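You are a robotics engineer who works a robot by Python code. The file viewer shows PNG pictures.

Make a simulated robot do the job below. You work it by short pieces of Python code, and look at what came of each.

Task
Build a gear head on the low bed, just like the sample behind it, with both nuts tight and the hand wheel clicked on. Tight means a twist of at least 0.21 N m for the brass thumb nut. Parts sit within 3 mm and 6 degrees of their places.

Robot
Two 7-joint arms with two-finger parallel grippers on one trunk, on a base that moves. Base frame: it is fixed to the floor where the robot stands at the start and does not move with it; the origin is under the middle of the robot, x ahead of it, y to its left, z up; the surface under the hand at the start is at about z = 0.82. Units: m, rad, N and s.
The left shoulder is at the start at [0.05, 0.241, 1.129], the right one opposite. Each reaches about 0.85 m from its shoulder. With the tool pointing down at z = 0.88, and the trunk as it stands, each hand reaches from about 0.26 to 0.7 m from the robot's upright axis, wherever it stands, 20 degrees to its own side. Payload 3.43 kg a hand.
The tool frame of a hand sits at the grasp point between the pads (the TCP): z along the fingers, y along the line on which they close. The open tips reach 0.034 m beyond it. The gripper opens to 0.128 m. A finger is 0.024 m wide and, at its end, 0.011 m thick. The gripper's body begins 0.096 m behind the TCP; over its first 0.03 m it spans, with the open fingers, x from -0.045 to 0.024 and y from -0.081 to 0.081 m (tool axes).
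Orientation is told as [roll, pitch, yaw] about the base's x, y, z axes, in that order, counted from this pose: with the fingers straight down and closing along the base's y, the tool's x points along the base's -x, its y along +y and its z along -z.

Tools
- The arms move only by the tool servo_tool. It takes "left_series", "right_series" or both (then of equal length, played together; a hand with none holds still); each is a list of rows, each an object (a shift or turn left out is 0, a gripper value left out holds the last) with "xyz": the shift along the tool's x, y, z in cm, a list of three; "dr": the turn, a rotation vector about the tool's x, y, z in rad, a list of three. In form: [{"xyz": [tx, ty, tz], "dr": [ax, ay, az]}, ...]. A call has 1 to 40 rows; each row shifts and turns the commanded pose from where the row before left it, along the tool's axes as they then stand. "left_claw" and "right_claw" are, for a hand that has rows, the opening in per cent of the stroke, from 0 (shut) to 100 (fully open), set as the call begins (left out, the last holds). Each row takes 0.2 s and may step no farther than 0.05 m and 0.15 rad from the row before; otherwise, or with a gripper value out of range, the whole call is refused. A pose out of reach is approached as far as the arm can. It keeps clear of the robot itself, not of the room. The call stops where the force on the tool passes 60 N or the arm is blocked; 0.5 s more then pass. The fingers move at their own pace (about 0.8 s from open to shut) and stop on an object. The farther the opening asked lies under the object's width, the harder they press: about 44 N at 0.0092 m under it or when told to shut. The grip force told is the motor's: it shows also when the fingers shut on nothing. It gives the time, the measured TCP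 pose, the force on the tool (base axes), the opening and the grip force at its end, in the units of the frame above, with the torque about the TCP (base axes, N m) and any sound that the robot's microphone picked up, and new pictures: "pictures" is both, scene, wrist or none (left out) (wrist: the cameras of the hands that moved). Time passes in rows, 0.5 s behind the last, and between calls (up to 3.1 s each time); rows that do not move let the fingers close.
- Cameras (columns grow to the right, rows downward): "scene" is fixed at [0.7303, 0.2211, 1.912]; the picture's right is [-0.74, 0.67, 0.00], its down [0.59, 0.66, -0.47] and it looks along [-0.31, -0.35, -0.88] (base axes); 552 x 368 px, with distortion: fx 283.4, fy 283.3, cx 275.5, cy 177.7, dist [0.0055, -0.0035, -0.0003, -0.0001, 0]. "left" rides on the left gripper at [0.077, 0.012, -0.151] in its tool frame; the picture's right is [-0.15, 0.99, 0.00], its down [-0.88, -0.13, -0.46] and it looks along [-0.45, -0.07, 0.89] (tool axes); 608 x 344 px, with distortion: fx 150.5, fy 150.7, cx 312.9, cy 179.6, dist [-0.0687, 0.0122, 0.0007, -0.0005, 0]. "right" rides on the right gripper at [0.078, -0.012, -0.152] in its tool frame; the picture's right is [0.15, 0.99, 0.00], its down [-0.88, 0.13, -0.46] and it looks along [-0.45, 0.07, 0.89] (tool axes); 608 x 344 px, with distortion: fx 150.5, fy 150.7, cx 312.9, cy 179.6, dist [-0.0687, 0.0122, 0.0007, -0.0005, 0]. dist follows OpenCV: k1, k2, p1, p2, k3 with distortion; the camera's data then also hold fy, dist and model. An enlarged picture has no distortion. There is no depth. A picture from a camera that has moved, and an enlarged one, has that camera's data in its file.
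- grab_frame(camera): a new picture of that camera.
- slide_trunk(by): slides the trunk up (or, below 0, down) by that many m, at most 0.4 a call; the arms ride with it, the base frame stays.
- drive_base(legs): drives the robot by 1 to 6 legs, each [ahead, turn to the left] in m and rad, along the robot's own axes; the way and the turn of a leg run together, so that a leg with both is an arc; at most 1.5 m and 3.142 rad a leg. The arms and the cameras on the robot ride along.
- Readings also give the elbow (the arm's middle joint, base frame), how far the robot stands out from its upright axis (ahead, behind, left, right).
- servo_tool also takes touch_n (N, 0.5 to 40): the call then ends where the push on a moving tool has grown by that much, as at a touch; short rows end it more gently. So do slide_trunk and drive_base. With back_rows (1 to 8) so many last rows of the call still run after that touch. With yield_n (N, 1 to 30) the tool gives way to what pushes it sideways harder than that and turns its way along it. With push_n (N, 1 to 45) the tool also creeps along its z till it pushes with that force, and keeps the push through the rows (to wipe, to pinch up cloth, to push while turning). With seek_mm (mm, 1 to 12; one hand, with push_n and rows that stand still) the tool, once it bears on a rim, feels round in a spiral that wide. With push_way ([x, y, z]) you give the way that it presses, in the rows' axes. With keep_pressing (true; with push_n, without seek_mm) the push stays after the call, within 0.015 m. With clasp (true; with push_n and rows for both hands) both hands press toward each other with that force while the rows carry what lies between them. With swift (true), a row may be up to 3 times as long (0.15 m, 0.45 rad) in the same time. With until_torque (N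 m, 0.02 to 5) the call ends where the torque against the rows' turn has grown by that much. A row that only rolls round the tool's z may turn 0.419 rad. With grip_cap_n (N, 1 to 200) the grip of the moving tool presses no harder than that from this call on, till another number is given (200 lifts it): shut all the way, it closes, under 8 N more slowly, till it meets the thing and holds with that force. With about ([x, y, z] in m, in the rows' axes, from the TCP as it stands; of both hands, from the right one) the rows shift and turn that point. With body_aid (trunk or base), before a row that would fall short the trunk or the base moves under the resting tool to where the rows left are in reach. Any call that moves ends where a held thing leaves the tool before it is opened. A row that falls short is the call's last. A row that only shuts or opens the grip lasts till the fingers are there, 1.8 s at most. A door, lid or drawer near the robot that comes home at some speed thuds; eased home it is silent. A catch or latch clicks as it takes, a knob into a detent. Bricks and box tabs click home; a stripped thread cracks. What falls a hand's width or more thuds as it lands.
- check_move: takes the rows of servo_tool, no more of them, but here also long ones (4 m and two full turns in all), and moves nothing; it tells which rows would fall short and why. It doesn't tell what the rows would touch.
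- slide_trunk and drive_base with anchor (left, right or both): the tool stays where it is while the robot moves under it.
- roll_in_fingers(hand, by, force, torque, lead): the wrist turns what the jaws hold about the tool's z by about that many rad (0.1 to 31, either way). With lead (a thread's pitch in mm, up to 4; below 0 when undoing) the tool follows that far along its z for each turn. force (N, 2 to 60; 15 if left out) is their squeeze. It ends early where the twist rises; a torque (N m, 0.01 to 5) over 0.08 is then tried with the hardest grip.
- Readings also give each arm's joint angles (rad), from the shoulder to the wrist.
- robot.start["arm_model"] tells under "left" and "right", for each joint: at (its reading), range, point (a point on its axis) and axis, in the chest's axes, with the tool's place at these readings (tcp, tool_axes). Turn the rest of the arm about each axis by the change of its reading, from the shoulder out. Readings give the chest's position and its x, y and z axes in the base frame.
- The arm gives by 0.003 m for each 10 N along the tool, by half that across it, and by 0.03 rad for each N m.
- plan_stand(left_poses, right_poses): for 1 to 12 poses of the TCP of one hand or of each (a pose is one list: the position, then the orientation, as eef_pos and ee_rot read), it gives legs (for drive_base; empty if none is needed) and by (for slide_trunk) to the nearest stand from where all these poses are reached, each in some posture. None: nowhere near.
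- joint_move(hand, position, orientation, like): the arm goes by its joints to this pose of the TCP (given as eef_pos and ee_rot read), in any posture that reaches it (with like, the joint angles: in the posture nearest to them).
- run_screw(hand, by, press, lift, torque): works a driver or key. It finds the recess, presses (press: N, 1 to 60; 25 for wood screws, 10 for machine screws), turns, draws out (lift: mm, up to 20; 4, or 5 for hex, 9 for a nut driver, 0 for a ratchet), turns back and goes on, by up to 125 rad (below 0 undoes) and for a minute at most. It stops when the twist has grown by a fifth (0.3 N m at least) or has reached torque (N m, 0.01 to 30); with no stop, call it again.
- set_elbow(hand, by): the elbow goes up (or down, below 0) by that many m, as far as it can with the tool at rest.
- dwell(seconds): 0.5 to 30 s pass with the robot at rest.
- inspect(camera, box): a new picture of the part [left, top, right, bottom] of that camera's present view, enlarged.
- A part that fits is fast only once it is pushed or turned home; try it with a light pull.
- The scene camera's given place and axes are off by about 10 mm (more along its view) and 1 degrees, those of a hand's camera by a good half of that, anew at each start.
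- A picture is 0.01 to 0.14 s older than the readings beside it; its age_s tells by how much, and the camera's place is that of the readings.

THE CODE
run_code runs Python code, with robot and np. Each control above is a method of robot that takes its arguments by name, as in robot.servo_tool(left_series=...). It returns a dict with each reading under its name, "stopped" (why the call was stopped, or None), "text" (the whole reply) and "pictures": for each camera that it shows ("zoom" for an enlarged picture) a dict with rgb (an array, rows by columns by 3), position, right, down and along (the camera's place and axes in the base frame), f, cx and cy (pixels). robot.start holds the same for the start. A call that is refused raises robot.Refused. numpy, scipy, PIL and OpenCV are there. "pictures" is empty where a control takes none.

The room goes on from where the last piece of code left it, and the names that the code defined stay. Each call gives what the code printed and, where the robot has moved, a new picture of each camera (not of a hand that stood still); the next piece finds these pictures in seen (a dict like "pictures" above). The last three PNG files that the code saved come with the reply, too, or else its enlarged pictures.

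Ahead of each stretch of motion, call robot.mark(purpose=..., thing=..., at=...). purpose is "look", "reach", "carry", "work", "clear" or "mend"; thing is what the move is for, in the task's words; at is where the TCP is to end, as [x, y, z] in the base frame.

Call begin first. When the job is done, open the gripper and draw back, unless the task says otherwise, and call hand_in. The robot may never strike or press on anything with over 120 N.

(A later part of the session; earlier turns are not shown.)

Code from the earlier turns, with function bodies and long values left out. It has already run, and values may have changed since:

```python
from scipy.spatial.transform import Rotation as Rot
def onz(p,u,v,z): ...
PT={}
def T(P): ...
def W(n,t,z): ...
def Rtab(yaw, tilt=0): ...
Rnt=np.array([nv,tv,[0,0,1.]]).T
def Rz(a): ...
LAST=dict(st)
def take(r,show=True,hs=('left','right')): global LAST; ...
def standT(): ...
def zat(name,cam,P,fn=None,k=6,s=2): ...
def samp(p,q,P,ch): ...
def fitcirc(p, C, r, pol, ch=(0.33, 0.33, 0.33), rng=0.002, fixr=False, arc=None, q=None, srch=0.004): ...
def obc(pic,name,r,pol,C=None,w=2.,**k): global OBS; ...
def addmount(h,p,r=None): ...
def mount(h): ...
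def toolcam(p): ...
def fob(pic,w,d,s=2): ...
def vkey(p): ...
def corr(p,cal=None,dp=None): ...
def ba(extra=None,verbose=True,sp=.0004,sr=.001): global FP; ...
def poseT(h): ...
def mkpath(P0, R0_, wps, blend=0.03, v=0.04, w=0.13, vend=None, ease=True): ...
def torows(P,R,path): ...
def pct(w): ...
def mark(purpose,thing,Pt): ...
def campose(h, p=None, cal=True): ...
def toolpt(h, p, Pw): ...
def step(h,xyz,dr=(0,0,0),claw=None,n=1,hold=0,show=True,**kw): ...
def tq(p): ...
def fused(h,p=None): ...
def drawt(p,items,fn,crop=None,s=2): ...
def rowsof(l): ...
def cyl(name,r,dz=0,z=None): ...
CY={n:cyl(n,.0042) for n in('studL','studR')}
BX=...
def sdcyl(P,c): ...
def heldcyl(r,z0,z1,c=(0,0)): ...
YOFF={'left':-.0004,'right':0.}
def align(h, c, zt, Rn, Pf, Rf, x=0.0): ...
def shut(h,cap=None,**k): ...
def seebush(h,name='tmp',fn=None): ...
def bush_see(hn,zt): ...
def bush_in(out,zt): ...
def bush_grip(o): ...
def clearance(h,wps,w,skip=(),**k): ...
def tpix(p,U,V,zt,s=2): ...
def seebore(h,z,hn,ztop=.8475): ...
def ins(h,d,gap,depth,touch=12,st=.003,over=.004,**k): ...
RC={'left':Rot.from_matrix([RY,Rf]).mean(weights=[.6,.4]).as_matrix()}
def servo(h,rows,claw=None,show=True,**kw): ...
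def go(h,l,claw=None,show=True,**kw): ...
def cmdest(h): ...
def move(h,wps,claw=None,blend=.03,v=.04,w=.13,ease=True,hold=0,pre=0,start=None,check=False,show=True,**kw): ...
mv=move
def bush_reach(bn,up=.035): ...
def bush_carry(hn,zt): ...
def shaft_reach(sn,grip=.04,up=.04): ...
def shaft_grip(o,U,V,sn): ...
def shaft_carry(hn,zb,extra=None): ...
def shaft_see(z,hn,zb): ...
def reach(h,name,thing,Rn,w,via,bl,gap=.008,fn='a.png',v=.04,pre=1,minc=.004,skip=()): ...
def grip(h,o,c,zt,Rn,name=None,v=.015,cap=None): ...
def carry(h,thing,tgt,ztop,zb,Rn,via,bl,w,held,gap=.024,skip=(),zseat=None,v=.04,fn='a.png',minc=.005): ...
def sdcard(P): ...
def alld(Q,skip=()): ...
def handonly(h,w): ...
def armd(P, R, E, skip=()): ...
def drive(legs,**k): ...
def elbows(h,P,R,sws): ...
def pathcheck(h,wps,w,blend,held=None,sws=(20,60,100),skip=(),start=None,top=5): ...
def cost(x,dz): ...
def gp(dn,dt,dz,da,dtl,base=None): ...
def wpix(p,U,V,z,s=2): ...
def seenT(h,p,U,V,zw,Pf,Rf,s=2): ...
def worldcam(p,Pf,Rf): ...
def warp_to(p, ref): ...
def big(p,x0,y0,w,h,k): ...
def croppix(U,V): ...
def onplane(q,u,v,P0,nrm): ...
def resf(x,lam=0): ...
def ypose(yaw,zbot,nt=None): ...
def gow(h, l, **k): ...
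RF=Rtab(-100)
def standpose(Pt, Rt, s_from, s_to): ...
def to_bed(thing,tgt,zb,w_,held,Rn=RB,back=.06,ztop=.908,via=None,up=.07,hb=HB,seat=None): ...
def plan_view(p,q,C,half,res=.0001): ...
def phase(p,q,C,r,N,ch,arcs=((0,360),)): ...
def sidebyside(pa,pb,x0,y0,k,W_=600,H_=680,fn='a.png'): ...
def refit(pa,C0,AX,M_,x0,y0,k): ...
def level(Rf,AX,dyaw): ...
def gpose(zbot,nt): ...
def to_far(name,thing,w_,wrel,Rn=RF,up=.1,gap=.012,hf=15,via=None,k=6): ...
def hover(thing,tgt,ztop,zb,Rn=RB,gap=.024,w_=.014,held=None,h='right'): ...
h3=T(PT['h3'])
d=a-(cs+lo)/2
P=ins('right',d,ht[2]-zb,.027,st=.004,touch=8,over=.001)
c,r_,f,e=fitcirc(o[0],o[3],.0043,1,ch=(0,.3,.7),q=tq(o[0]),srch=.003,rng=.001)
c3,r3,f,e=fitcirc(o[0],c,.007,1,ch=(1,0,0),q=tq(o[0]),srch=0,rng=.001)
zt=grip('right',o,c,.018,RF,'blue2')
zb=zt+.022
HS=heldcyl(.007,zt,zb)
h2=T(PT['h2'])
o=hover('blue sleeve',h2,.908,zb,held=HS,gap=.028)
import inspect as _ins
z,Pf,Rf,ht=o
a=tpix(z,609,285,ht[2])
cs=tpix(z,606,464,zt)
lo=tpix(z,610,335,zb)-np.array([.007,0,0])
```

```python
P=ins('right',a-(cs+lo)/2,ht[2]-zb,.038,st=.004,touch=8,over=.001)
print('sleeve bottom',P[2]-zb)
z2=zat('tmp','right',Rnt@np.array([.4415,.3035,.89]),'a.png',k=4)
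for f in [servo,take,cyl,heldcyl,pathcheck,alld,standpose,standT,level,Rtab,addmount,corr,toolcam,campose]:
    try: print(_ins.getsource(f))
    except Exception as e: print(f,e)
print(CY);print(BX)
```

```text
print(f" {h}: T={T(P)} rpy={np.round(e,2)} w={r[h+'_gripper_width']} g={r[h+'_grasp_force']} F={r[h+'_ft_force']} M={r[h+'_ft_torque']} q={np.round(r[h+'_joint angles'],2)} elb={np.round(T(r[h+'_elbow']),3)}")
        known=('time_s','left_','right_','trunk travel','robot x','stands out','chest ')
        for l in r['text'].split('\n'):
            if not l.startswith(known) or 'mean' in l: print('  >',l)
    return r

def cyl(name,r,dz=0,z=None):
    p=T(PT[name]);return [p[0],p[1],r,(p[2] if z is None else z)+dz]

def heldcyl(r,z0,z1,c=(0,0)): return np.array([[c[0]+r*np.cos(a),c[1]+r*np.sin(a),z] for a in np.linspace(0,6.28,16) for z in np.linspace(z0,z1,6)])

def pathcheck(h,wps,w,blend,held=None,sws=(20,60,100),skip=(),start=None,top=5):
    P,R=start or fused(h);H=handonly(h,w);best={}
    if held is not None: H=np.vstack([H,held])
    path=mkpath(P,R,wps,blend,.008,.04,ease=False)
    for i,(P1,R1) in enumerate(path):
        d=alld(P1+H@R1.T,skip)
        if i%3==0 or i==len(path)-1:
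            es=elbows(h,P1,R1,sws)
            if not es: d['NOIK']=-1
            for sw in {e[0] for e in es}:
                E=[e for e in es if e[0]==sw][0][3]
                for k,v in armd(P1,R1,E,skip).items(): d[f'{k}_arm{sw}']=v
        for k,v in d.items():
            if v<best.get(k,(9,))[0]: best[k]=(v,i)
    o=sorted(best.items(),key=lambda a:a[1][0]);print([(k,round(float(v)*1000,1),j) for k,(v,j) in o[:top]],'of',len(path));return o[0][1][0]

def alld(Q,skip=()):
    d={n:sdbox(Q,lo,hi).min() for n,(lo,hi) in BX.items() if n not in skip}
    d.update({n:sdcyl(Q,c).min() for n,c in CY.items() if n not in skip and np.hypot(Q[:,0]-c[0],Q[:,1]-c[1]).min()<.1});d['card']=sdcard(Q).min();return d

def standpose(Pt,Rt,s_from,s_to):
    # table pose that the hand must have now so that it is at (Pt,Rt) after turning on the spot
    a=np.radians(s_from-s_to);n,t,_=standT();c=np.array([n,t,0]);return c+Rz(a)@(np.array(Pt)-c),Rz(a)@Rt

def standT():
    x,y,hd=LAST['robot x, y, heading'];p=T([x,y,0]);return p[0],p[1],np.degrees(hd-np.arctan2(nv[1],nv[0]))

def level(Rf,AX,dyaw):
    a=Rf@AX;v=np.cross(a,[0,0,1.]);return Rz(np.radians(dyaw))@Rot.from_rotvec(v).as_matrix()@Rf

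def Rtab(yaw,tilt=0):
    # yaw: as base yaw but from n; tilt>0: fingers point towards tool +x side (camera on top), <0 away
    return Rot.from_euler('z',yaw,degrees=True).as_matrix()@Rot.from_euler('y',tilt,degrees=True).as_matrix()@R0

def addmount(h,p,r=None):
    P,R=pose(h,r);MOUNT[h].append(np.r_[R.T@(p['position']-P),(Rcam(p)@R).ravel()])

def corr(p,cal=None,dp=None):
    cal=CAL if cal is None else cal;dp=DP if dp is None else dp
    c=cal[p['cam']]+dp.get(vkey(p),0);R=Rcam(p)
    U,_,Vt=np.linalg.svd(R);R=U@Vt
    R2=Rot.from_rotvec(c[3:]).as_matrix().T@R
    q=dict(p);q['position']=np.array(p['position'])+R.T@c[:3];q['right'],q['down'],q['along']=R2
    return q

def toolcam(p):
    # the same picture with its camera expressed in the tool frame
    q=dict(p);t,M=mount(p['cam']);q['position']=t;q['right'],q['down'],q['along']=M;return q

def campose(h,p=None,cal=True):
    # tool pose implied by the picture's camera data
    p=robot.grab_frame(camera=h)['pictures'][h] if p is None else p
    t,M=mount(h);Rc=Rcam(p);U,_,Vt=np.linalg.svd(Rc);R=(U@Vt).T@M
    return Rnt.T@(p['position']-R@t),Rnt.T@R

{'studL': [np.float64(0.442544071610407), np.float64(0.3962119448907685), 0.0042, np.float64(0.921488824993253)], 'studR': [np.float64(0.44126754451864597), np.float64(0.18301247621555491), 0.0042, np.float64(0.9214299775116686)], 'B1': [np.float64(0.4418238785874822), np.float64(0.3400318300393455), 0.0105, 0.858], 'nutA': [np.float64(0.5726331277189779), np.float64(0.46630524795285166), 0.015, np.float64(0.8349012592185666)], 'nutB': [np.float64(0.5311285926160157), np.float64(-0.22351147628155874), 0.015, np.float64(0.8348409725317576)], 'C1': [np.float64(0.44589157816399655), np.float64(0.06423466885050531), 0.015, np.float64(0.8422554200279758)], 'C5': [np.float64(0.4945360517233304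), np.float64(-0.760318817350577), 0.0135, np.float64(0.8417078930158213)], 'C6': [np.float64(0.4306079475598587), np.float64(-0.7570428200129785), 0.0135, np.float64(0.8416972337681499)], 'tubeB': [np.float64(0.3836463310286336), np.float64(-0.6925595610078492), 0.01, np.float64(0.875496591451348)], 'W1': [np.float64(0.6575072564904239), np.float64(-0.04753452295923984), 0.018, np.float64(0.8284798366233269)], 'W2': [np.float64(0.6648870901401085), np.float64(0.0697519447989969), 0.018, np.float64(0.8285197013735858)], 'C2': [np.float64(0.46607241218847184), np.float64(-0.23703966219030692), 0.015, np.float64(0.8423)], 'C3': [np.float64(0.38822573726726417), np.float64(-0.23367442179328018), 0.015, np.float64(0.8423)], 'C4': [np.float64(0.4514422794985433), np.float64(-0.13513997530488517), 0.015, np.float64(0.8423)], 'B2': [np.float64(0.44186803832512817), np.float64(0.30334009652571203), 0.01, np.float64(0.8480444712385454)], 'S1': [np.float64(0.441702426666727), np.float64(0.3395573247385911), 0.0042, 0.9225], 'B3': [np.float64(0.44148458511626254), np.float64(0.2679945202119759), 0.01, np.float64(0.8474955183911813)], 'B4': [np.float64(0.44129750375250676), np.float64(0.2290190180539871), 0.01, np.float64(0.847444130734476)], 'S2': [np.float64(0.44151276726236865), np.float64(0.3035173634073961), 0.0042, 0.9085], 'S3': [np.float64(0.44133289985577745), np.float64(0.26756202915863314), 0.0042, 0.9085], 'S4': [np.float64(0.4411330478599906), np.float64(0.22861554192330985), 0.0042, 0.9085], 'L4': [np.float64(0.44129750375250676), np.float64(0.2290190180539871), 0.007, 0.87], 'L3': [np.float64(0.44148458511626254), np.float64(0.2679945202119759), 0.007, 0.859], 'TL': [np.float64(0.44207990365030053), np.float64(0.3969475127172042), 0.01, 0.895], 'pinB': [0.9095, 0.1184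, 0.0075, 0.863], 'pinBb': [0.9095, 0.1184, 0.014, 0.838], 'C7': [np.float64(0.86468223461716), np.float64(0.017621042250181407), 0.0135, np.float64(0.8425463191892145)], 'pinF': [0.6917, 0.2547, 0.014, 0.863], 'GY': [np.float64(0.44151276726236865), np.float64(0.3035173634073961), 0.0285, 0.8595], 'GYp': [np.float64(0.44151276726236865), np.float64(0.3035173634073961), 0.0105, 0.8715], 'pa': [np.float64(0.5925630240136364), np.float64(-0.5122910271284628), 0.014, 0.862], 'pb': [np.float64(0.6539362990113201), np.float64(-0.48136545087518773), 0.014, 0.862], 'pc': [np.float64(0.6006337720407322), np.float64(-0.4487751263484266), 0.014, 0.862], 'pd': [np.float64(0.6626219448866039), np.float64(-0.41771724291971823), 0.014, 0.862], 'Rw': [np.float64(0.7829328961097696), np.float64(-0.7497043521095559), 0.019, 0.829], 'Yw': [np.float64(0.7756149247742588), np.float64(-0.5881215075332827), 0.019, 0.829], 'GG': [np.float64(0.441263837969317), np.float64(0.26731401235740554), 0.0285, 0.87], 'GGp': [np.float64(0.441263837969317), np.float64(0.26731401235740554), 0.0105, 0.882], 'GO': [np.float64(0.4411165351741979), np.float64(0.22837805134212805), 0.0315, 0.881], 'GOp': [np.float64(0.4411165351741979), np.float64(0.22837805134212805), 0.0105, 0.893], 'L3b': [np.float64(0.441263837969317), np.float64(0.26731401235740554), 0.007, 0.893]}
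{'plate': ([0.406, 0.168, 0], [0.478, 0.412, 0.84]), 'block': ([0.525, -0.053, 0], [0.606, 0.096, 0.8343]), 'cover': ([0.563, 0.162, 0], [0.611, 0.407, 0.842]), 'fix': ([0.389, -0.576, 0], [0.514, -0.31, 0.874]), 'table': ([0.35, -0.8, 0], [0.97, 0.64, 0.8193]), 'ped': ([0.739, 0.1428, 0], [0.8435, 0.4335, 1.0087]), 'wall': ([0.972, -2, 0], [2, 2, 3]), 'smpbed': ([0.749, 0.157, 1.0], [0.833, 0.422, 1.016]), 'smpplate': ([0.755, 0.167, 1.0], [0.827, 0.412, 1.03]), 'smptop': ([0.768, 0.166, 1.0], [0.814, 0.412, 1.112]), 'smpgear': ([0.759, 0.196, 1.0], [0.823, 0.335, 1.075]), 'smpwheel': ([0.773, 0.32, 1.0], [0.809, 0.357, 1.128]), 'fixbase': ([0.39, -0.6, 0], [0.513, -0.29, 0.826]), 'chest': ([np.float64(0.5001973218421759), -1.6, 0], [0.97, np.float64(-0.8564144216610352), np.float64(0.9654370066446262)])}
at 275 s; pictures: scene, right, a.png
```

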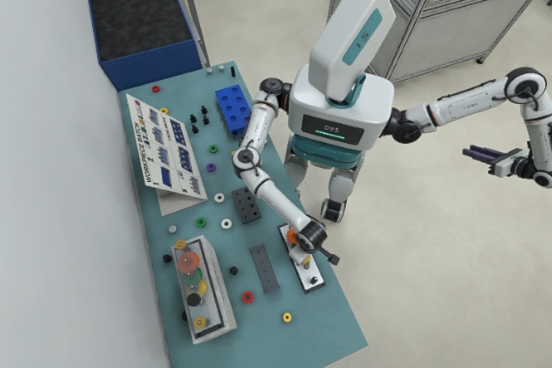

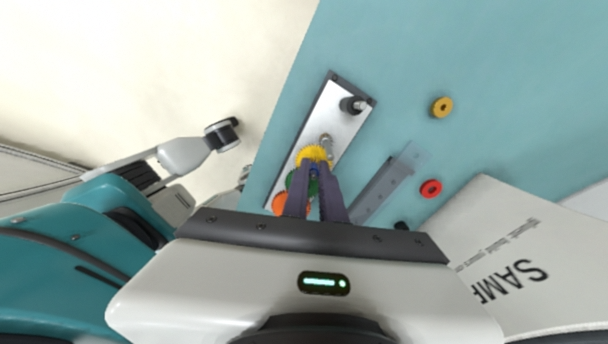

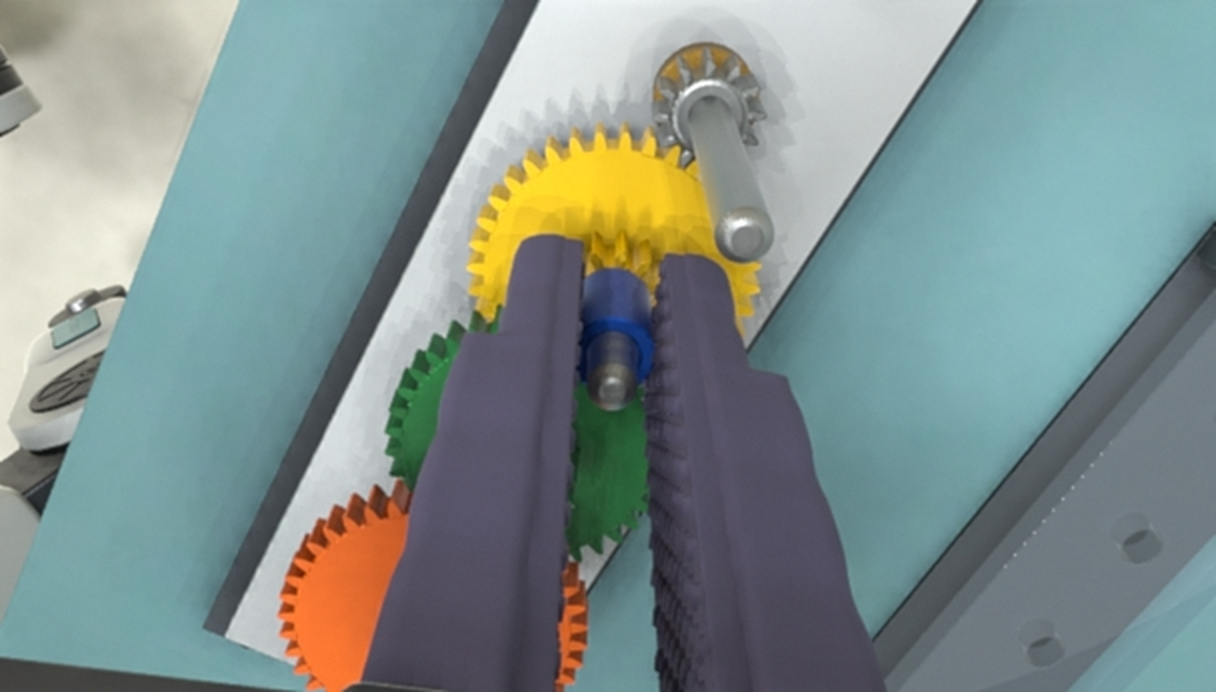

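```python
CY['L2b']=[.4415,.3035,.007,.893]
o=to_far('tubeB',('blue sleeve','black pillar'),.034,.026,up=.08,via=[.50,-.45,.99])
```

```text
t=277.4 stopped=None base=[0.0842, -0.1512, 0.519] chest=[0.0813, -0.1501, 1.1258]
 right: T=[0.4455 0.2941 0.9911] rpy=[  0.11  -0.17 -70.11] w=0.0267 g=0.1 F=[-0.3, -0.9, -0.1] M=[0.0, 0.03, 0.0] q=[ 1.74  0.04 -1.49  1.1  -1.46  1.73  0.04] elb=[0.537 0.012 1.179]
  > right joints allow a turn about the tool's z of: [2.967, -2.967]
  rows 6 err mm [ 0.6 -0.2 -2.2] deg [-0.07 -0.13 -0.08]
t=279.6 stopped=None base=[0.0801, -0.1461, -0.099] chest=[0.0812, -0.15, 1.1258]
 left: T=[-0.0219  0.4048  1.007 ] rpy=[-0.06 53.97 58.34] w=0.0255 g=0.2 F=[0.9, -0.1, 0.1] M=[0.01, 0.0, 0.0] q=[ 0.32  2.38 -1.34  1.69  2.36 -1.8  -0.13] elb=[0.001 0.343 1.328]
 right: T=[0.6228 0.0351 0.9917] rpy=[   0.06    0.06 -105.69] w=0.0267 g=0.1 F=[0.4, 0.4, -0.3] M=[0.0, -0.02, -0.01] q=[ 1.74  0.04 -1.49  1.1  -1.46  1.72  0.03] elb=[ 0.533 -0.247  1.176]
stand [ 0.126 -0.109 14.914]
[('C6', 57.1, 100), ('table', 66.4, 100), ('fix', 69.9, 82), ('C5', 94.6, 100), ('fixbase', 101.6, 100)] of 101
t=284.1 stopped=None base=[0.0801, -0.1462, -0.101] chest=[0.0816, -0.1514, 1.1216]
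 right: T=[ 0.3836 -0.6955  0.9181] rpy=[  -0.17   -0.06 -100.31] w=0.034 g=0.1 F=[0.6, -0.7, 1.0] M=[-0.02, 0.02, 0.0] q=[ 1.44  2.37 -1.44  1.88 -1.47  1.58 -1.62] elb=[ 0.097 -0.608  1.15 ]
  > right joints allow a turn about the tool's z of: [4.712, -1.396]
  rows 20 err mm [-0.7 -0.8 -1.2] deg [ 0.02  0.22 -0.32]
pred top [0.001  0.0008 0.0448] [613.5026 346.2381]
at 284 s; pictures: scene, right, left, a.png
```

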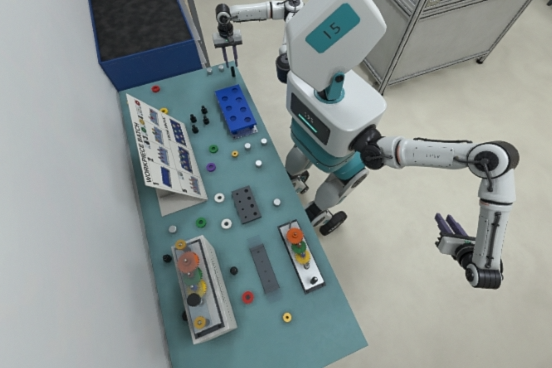

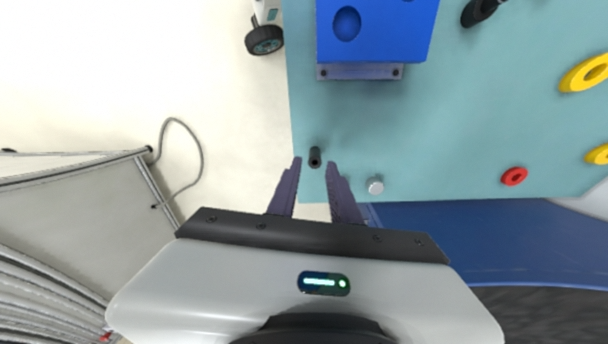

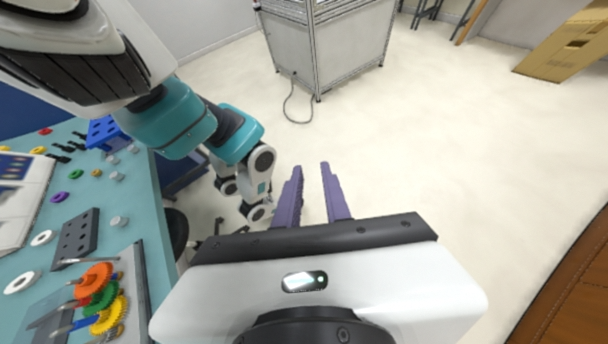

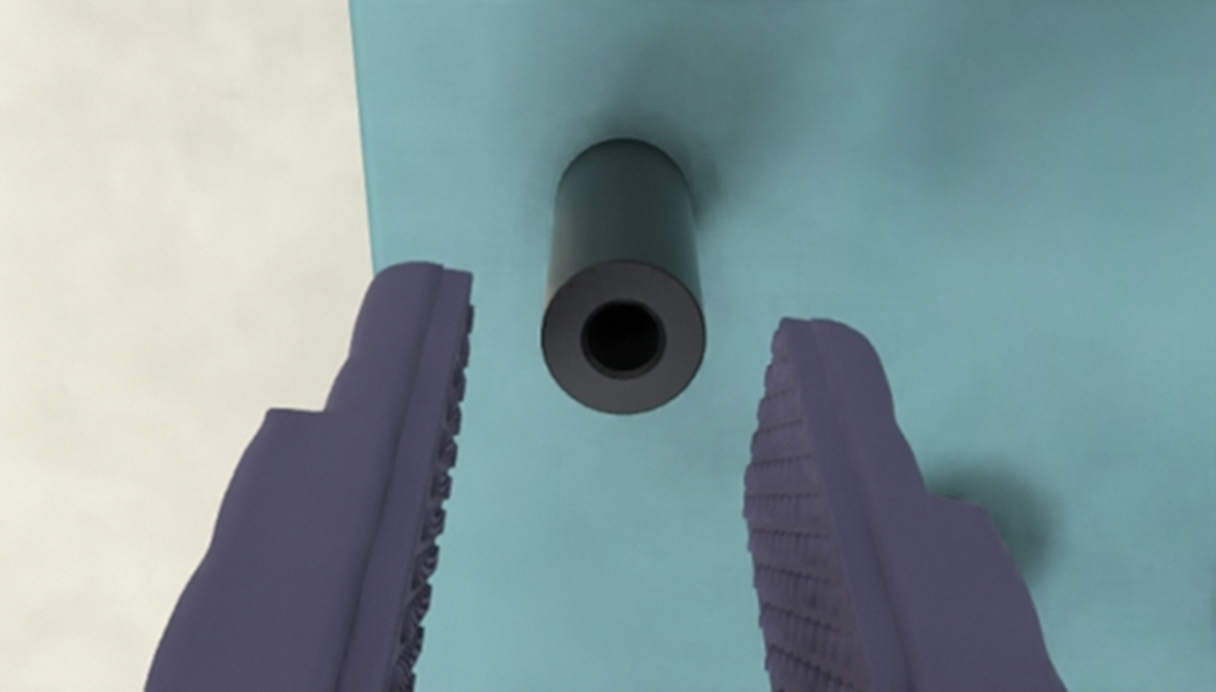

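```python
z,Pf,Rf,ht=o
c=tpix(z,624,337,ht[2]);l=tpix(z,542,337,ht[2]);r_=tpix(z,706,337,ht[2]);print(c,np.linalg.norm(l-r_))
zbt=Pf[2]-.8192
f=tpix(z,625,138,zbt);print(f,zbt)
print(YOFF)
```

```text
[0.0023 0.0019 0.0448] 0.019734340282877825
[0.012  0.0008 0.0993] 0.09928853102820556
{'left': -0.0001, 'right': 0.0003}
at 284 s; pictures: none, as the robot has not moved
```

```python
cc=np.array([.0022,.0016,ht[2]])
zt=grip('right',o,cc,.008,RF,'tubeB');zb=zt+.055;print('zt',zt)
held=heldcyl(.01,zt,zb)
sR=np.array([.4411+.001,.1833])
to_bed('black pillar',sR,zb,.02,held,ztop=.921,up=.085,seat=.839+zb)
o=hover('black pillar',sR,.921,zb,gap=.028,w_=.02,held=held)
```

```text
t=286.1 stopped=None base=[0.0801, -0.1462, -0.101] chest=[0.0816, -0.1513, 1.1216]
 right: T=[ 0.3877 -0.6926  0.8826] rpy=[  0.06   0.06 -99.79] w=0.0187 g=44.3 F=[-0.5, -0.7, 1.3] M=[0.02, -0.05, 0.01] q=[ 1.46  2.36 -1.56  1.89 -1.52  1.48 -1.61] elb=[ 0.099 -0.609  1.146]
  > left_mean force: [-0.17, -0.28, -0.05]
  > right_mean force: [0.03, 0.02, 0.37]
  > right joints allow a turn about the tool's z of: [4.538, -1.396]
zt 0.008959067244315833
[('C6', 43.3, 0), ('fix', 53.6, 22), ('fixbase', 83.4, 0), ('C5', 90.1, 0), ('pc', 113.1, 44)] of 90
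t=290.2 stopped=None base=[0.0801, -0.1462, -0.101] chest=[0.0827, -0.1495, 1.1282]
 right: T=[ 0.5165 -0.086   1.0263] rpy=[   0.06   -0.29 -103.12] w=0.0187 g=44.2 F=[-0.4, 0.6, -0.2] M=[0.01, 0.02, -0.01] q=[ 1.83  0.46 -1.43  1.87 -1.27  1.75  0.36] elb=[ 0.537 -0.379  1.207]
  > right joints allow a turn about the tool's z of: [3.316, -3.316]
  rows 18 err mm [-1.4  1.8  1. ] deg [-0.21 -0.04  0.09]
t=292.3 stopped=None base=[0.0801, -0.1493, 0.476] chest=[0.0829, -0.1495, 1.1282]
 left: T=[-0.2778  0.2388  1.0076] rpy=[-0.11 53.97 91.63] w=0.0255 g=0.0 F=[0.6, -0.3, 0.0] M=[0.02, -0.01, 0.01] q=[ 0.31  2.37 -1.34  1.69  2.36 -1.79 -0.13] elb=[-0.226  0.197  1.328]
 right: T=[0.4396 0.1216 1.0269] rpy=[  0.17  -0.17 -69.94] w=0.0187 g=44.1 F=[0.1, 1.6, 0.2] M=[0.02, -0.01, -0.02] q=[ 1.83  0.46 -1.43  1.87 -1.27  1.74  0.36] elb=[ 0.615 -0.114  1.206]
stand [ 0.127 -0.112 47.859]
[('studR', 28.0, 9), ('S4', 51.1, 9), ('GOp', 61.2, 9), ('GO', 68.1, 9), ('S3', 81.0, 9)] of 10
t=293.6 stopped=None base=[0.0801, -0.1492, 0.476] chest=[0.0827, -0.1495, 1.1282]
 right: T=[0.442  0.182  1.0158] rpy=[  0.29  -0.17 -69.83] w=0.0187 g=44.0 F=[-1.1, 0.3, -0.1] M=[0.01, 0.0, 0.01] q=[ 1.8   0.31 -1.47  1.62 -1.34  1.73  0.26] elb=[ 0.596 -0.071  1.199]
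  > right joints allow a turn about the tool's z of: [2.793, -3.142]
  rows 5 err mm [ 0.3 -1.5  2.6] deg [-0.01 -0.3   0.15]
pred target [ 0.0017 -0.0003  0.0946] [612.6635 282.2327]
at 294 s; pictures: scene, right, left, a.png
```

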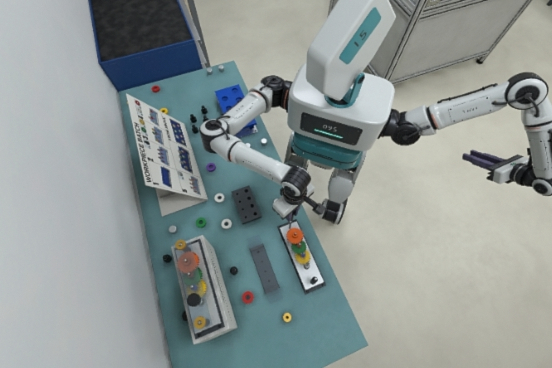

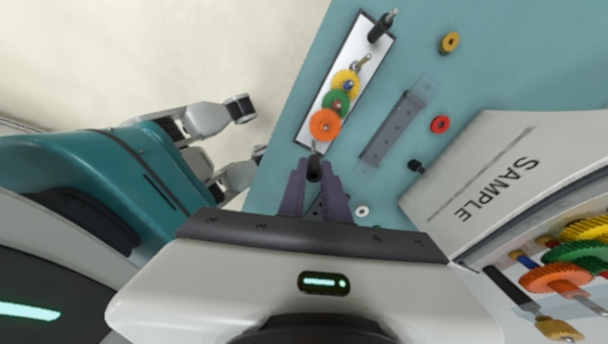

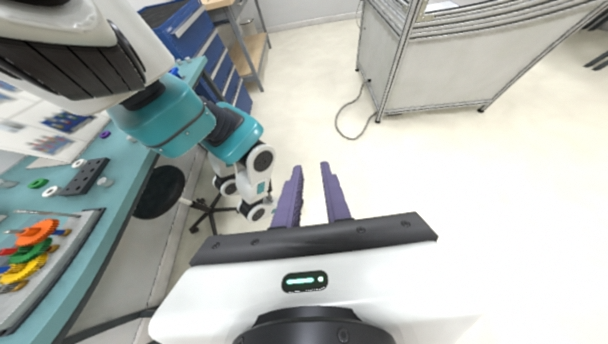

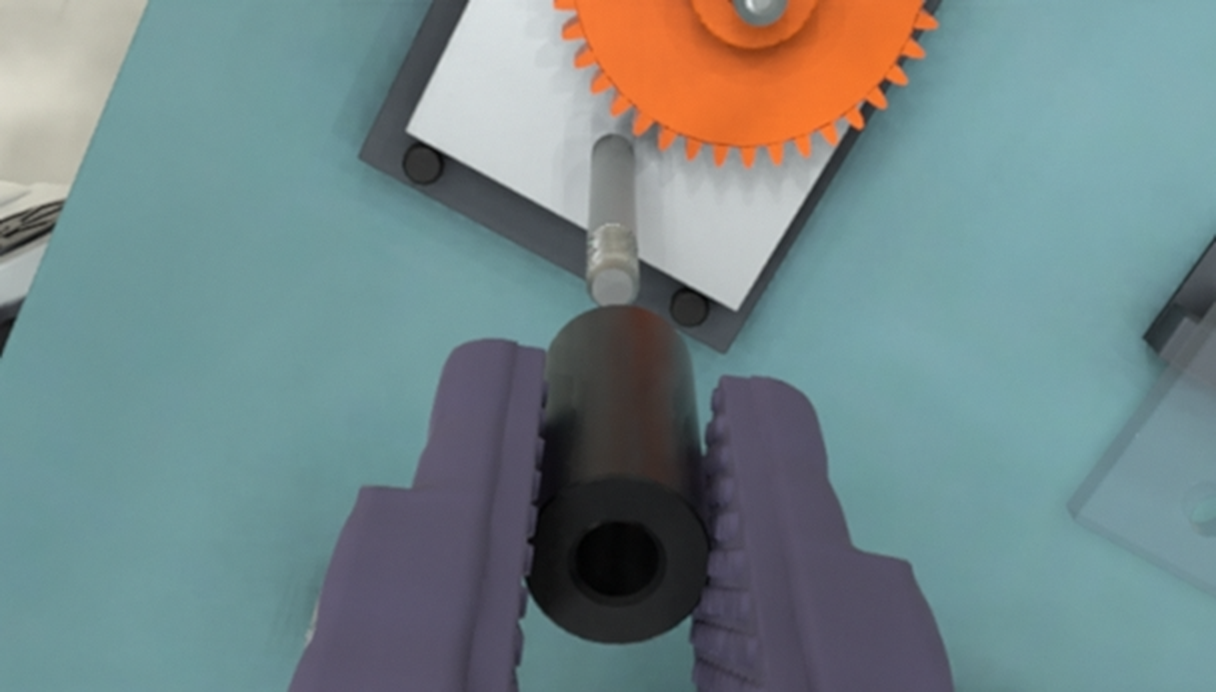

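```python
z,Pf,Rf,ht=o
a=tpix(z,615,286,ht[2]); cs=tpix(z,618,559,zt); lo=tpix(z,620,305,zb)-[.00987,0,0]
print(a,cs,lo, np.linalg.norm(tpix(z,528,559,zt)-tpix(z,709,559,zt)))
ft=tpix(z,613,134,ht[2]+.082)-[.004,0,0];print('foot',ft, Rf.T@[0,0,-1.])
drawt(z,[(cs,.00987),(lo,.00987),(a,.003),(ft,.004)],'b.png',crop=(400,100,850,680))
print(T(PT['studR']),Pf+Rf@a,Pf+Rf@ft)
```

```text
[0.0012 0.0002 0.0946] [-0.0015  0.0011  0.009 ] [-0.0016 -0.0002  0.064 ] 0.018938832809223906
foot [ 0.0009 -0.001   0.1766] [ 0.0021 -0.0049  1.    ]
[0.4411 0.1831 0.9205] [0.4427 0.183  0.921 ] [0.4422 0.1822 0.839 ]
at 294 s; pictures: b.png
```

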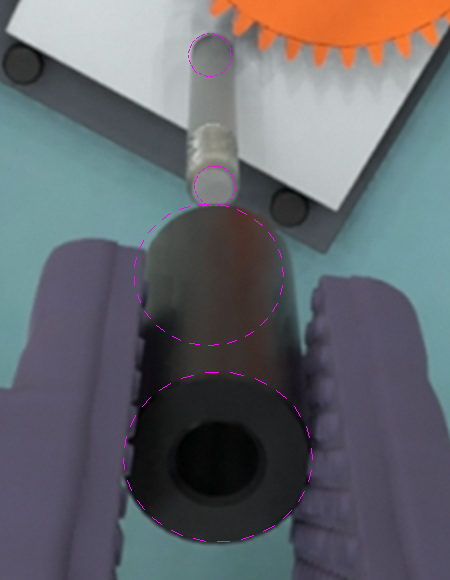

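```python
print('finger edge',tpix(z,545,347,.034),tpix(z,722,377,.034))
d=a-np.array([-.0016,.0010,0]);gap=ht[2]-zb
rows=[[d[0],d[1],gap*.45],[0,0,gap*.55-.002]]+[[0,0,.004]]*4+[[0,0,.0045,0,0,np.radians(2.)]]*10+[[0,0,.004]]*6
r=go('right',rows,touch_n=8,about=[-.0016,.001,.03])
P,R=fused('right');print(P,'bottom',P[2]-zb,np.degrees(Rot.from_matrix(R@Rtab(-90).T).as_rotvec()))
z2=zat('tmp','right',Rnt@np.array([.4415,.19,.88]),'a.png',k=4)
```

```text
finger edge [ 0.0116 -0.0093  0.034 ] [0.0111 0.0112 0.034 ]
t=295.9 stopped=stopped in row 5 (right hand): the force on the tool changed by as much as was asked; the commanded pose now lies on the row's line, as far along as the tool got base=[0.0801, -0.1492, 0.476] chest=[0.0829, -0.1496, 1.1282]
 right: T=[0.4402 0.1841 0.9818] rpy=[  0.23  -0.29 -69.77] w=0.0187 g=43.8 F=[1.4, -1.9, -0.3] M=[-0.06, -0.07, -0.04] q=[ 1.75  0.3  -1.5   1.65 -1.39  1.68  0.27] elb=[ 0.596 -0.068  1.184]
  > right joints allow a turn about the tool's z of: [2.793, -3.142]
  > stopped in row 5 (right hand): the force on the tool changed by as much as was asked; the commanded pose now lies on the row's line, as far along as the tool got
[0.44   0.1842 0.9823] bottom 0.9183137676385409 [-0.2179 -0.2956 20.1716]
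at 296 s; pictures: scene, right, a.png
```

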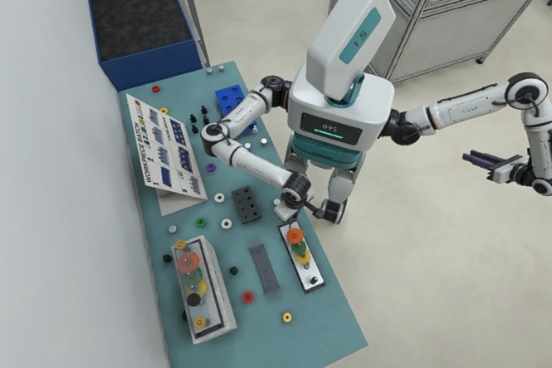

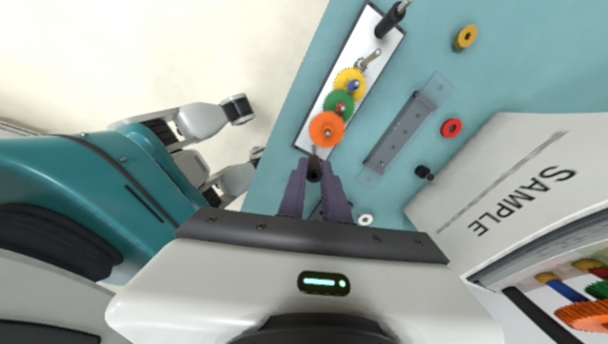

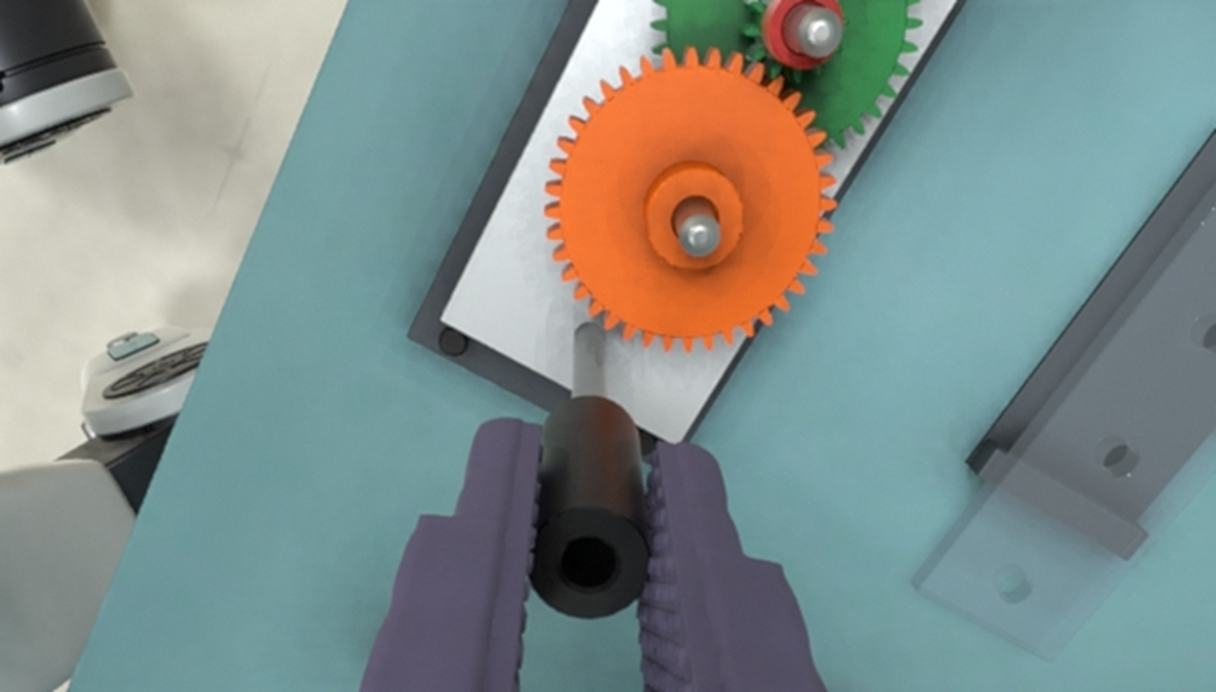

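```python
print(Rnt.T@np.array(LAST['right_ft_force']))
e=RC['right'].T@np.array([.0007,-.0003,0])
rows=[[e[0],e[1],.002]]+[[0,0,.004]]*3+[[0,0,.0045,0,0,np.radians(2.)]]*10+[[0,0,.004]]*6
r=go('right',rows,touch_n=12,about=[-.0016,.001,.03])
P,R=fused('right');print(P,'bottom',P[2]-zb,np.degrees(Rot.from_matrix(R@Rtab(-90).T).as_rotvec()))
z2=zat('tmp','right',Rnt@np.array([.4415,.19,.88]),'a.png',k=4)
```

```text
[ 1.9787 -1.2864 -0.3   ]
t=300.3 stopped=None base=[0.0801, -0.1493, 0.476] chest=[0.0816, -0.1514, 1.1291]
 right: T=[0.4413 0.1855 0.9031] rpy=[ -0.06  -0.17 -89.94] w=0.0187 g=44.0 F=[-1.3, -6.8, 9.0] M=[-0.16, -0.02, 0.03] q=[ 1.62  0.32 -1.61  1.69 -1.52  1.55  0.63] elb=[ 0.604 -0.068  1.148]
  > right joints allow a turn about the tool's z of: [2.443, -3.491]
[0.4411 0.185  0.9023] bottom 0.8383349218211094 [-0.173   0.0507  0.137 ]
at 300 s; pictures: scene, right, a.png
```

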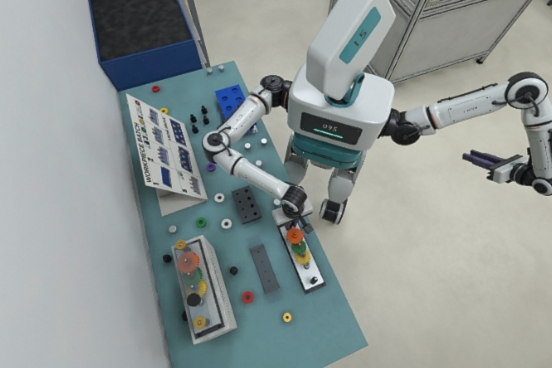

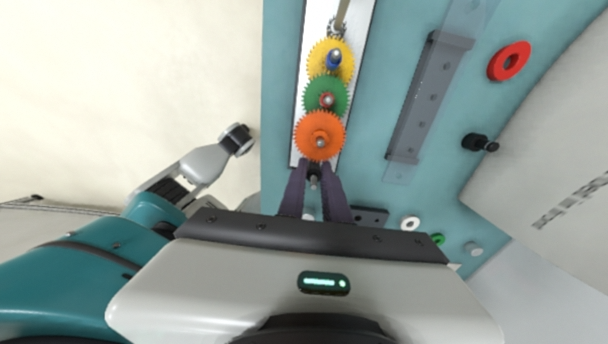

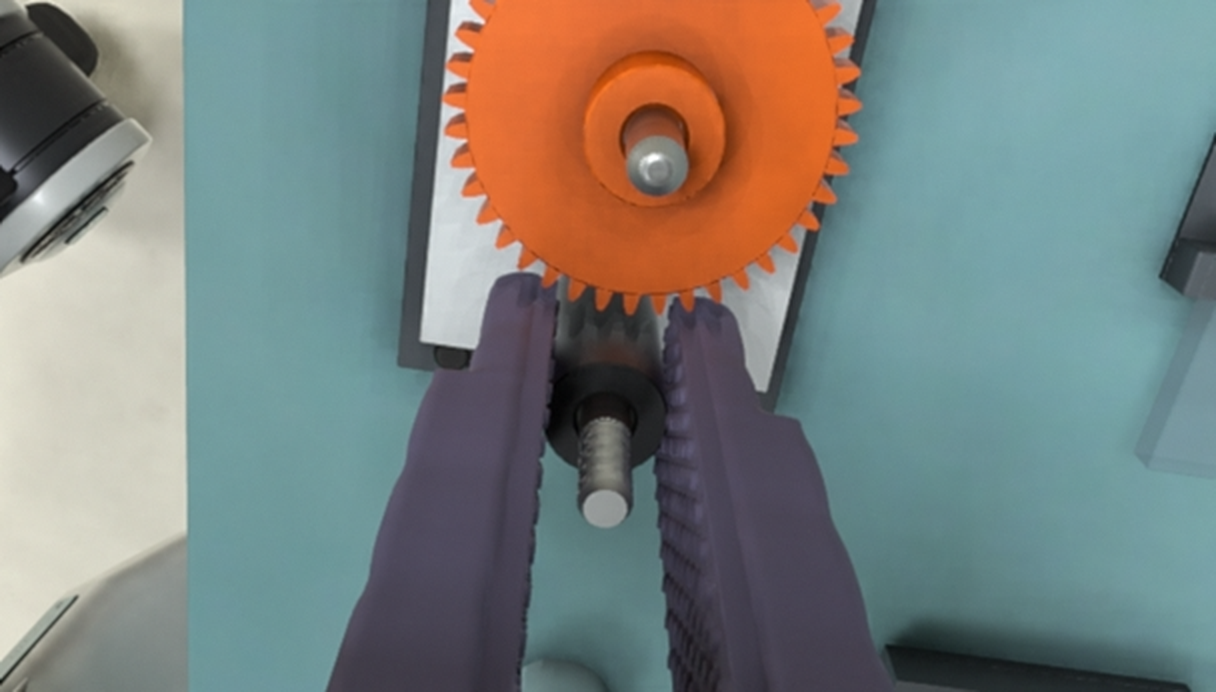

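```python
CY['TR']=[.4411,.1833,.01,.895]
zc1=zat('cov1','right',W(.587,.22,.835),'a.png',k=5)
zc2=zat('cov2','right',W(.587,.34,.835),'b.png',k=5)
zc3=zat('cov3','scene',W(.587,.284,.835),'c.png',k=6)
print({k:np.round(T(v),4) for k,v in PT.items() if k[0]=='c' or 'cov' in k or 'nut' in k or 'wheel' in k or 'hw' in k.lower()})
print(list(PT.keys()))
```

```text
{'c0': array([0.5869, 0.3903, 0.8372]), 'c1': array([0.5867, 0.334 , 0.8373]), 'c2': array([0.5868, 0.2982, 0.8373]), 'c3': array([0.5865, 0.262 , 0.8374]), 'c4': array([0.5866, 0.2228, 0.8374]), 'c5': array([0.5861, 0.1773, 0.8373]), 'nutA': array([0.5718, 0.4664, 0.834 ]), 'nutB': array([ 0.532 , -0.2236,  0.8339]), 'wheel': array([0.8878, 0.3336, 0.8399])}
['C1', 'C5', 'C6', 'G1', 'P1', 'W1', 'W2', 'b1', 'b2', 'b3', 'b4', 'blue1', 'blue2', 'c0', 'c1', 'c2', 'c3', 'c4', 'c5', 'f1', 'f2', 'green', 'h1', 'h2', 'h3', 'h4', 'k1', 'k2', 'k3', 'k4', 'nutA', 'nutB', 'p1', 'p2', 'p3', 'p4', 'red1', 'red2', 's1', 's2', 's3', 's4', 'studL', 'studR', 'tubeB', 'orange', 'yellow', 'tubeA', 'wheel', 'pin', 'C7', 'pedFLb', 'pedFLt', 'pinB', 'smp2', 'smp3', 'smp4', 'smpR']
at 300 s; pictures: a.png, b.png, c.png
```

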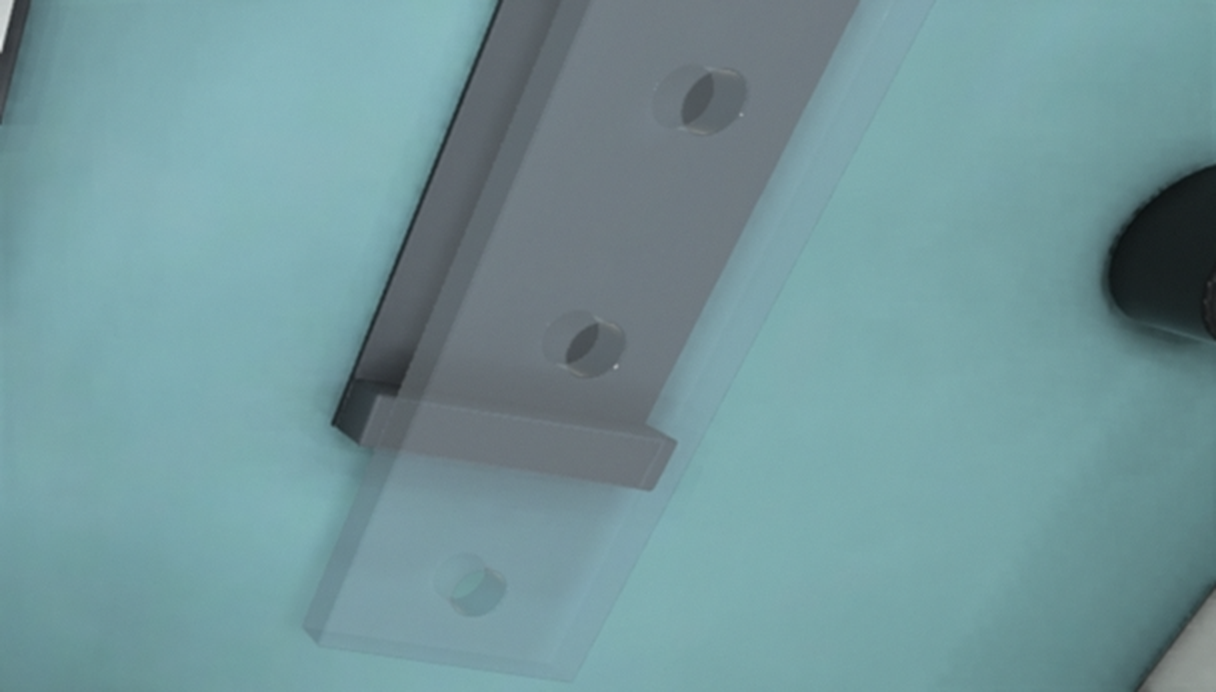

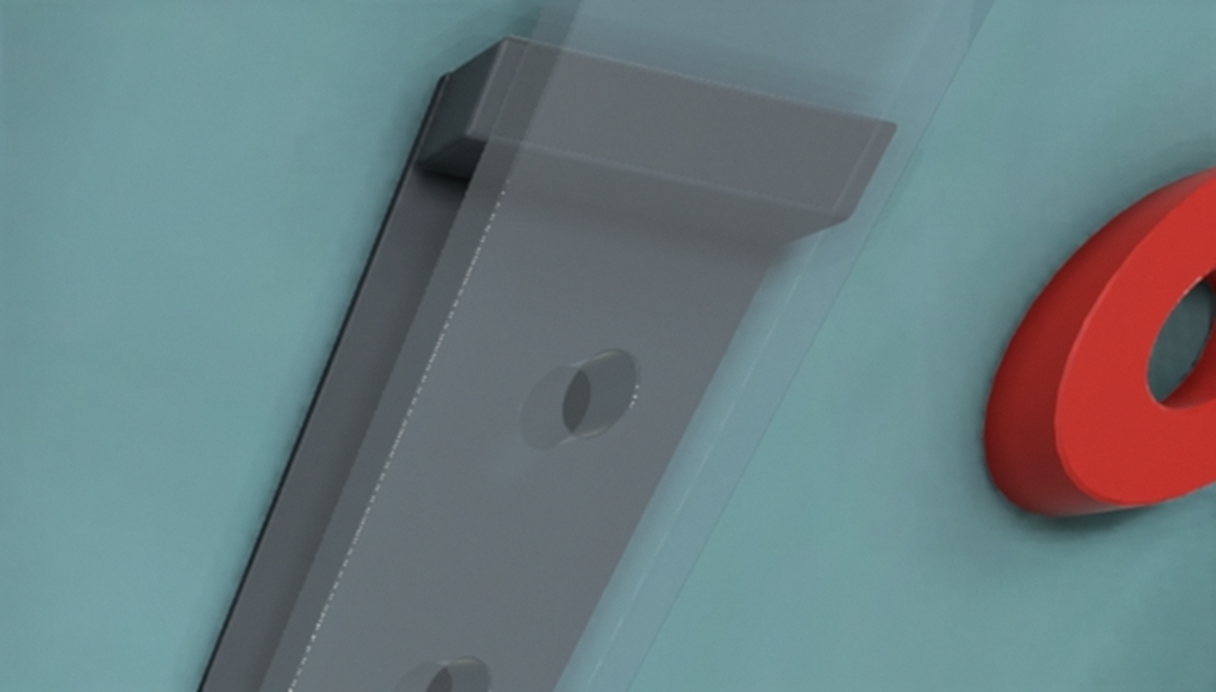

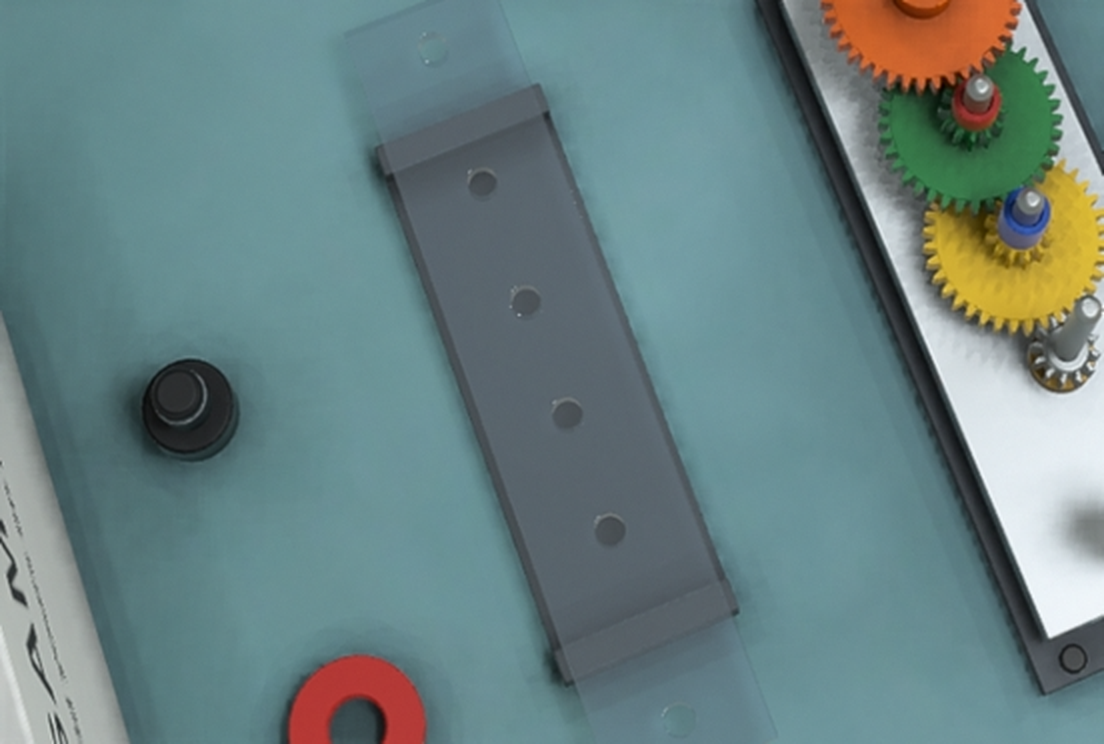

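```python
def wz(p,U,V,z,s=2): return T(onz(corr(p),(U+.5)/s-.5,(V+.5)/s-.5,z))
print('rest corner',wz(zc1,333,424,.8192))
for zz in(.828,.831,.833,.835,.837): print(zz,'bar top near',wz(zc1,362,445,zz),'far',wz(zc1,653,490,zz),'cov bot',wz(zc1,303,628,zz))
for zz in(.837,.839,.841,.843): print(zz,'cov top',wz(zc1,321,646,zz),wz(zc1,573,681,zz),'holes top',wz(zc1,481,592,zz),wz(zc1,596,347,zz),wz(zc1,715,101,zz))
for zz in(.831,.833,.835): print(zz,'holes bot',wz(zc1,460,576,zz),wz(zc1,571,339,zz),wz(zc1,684,98,zz))
```

```text
rest corner [0.559  0.1988 0.8192]
0.828 bar top near [0.5608 0.1982 0.828 ] far [0.616 0.198 0.828] cov bot [0.5637 0.1611 0.828 ]
0.831 bar top near [0.5591 0.1991 0.831 ] far [0.6136 0.1989 0.831 ] cov bot [0.562  0.1625 0.831 ]
0.833 bar top near [0.5579 0.1996 0.833 ] far [0.612  0.1995 0.833 ] cov bot [0.5608 0.1634 0.833 ]
0.835 bar top near [0.5568 0.2002 0.835 ] far [0.6104 0.2    0.835 ] cov bot [0.5596 0.1643 0.835 ]
0.837 bar top near [0.5557 0.2008 0.837 ] far [0.6088 0.2006 0.837 ] cov bot [0.5585 0.1652 0.837 ]
0.837 cov top [0.5631 0.1621 0.837 ] [0.6124 0.1622 0.837 ] holes top [0.5876 0.1772 0.837 ] [0.5873 0.2231 0.837 ] [0.5877 0.2619 0.837 ]
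0.839 cov top [0.5619 0.163  0.839 ] [0.6107 0.1631 0.839 ] holes top [0.5862 0.178  0.839 ] [0.5859 0.2234 0.839 ] [0.5862 0.2619 0.839 ]
0.841 cov top [0.5607 0.1639 0.841 ] [0.6091 0.164  0.841 ] holes top [0.5848 0.1788 0.841 ] [0.5845 0.2238 0.841 ] [0.5848 0.2619 0.841 ]
0.843 cov top [0.5595 0.1648 0.843 ] [0.6074 0.165  0.843 ] holes top [0.5833 0.1795 0.843 ] [0.5831 0.2242 0.843 ] [0.5834 0.2619 0.843 ]
0.831 holes bot [0.5867 0.1774 0.831 ] [0.5868 0.2226 0.831 ] [0.5869 0.2615 0.831 ]
0.833 holes bot [0.5853 0.1781 0.833 ] [0.5854 0.223  0.833 ] [0.5856 0.2615 0.833 ]
0.835 holes bot [0.5839 0.1789 0.835 ] [0.584  0.2233 0.835 ] [0.5842 0.2616 0.835 ]
at 300 s; pictures: none, as the robot has not moved
```

```python
BX['cover']=([.562,.162,.8315],[.6115,.407,.838]);BX['rest']=([.559,.198,0],[.6145,.361,.822])
RCV=Rtab(-90)
P,R=fused('right')
wps=[(P+[0,-.002,.075],None),([.5865,.284,.96],RCV),([.5865,.284,.86],RCV)]
print(mv('right',wps,blend=[.03,.04],check=True)['text'])
for e in elbows('right',np.array([.5865,.284,.86]),RCV,(60,75,90)): print(e[0],np.round(e[1],2) if not np.isscalar(e[1]) else e[1],np.round(e[2],2),np.round(e[3],3))
```

```text
every row is in reach
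60 [ 1.71  0.05 -2.09  0.81 -1.1   1.32 -0.08] 0.45 [ 0.546 -0.006  1.163]
75 [ 1.62  0.09 -1.84  0.81 -1.35  1.41 -0.04] 0.49 [ 0.554 -0.012  1.138]
90 [ 1.52  0.1  -1.59  0.81 -1.59  1.52 -0.03] 0.49 [ 0.557 -0.015  1.112]
at 300 s; pictures: scene
```

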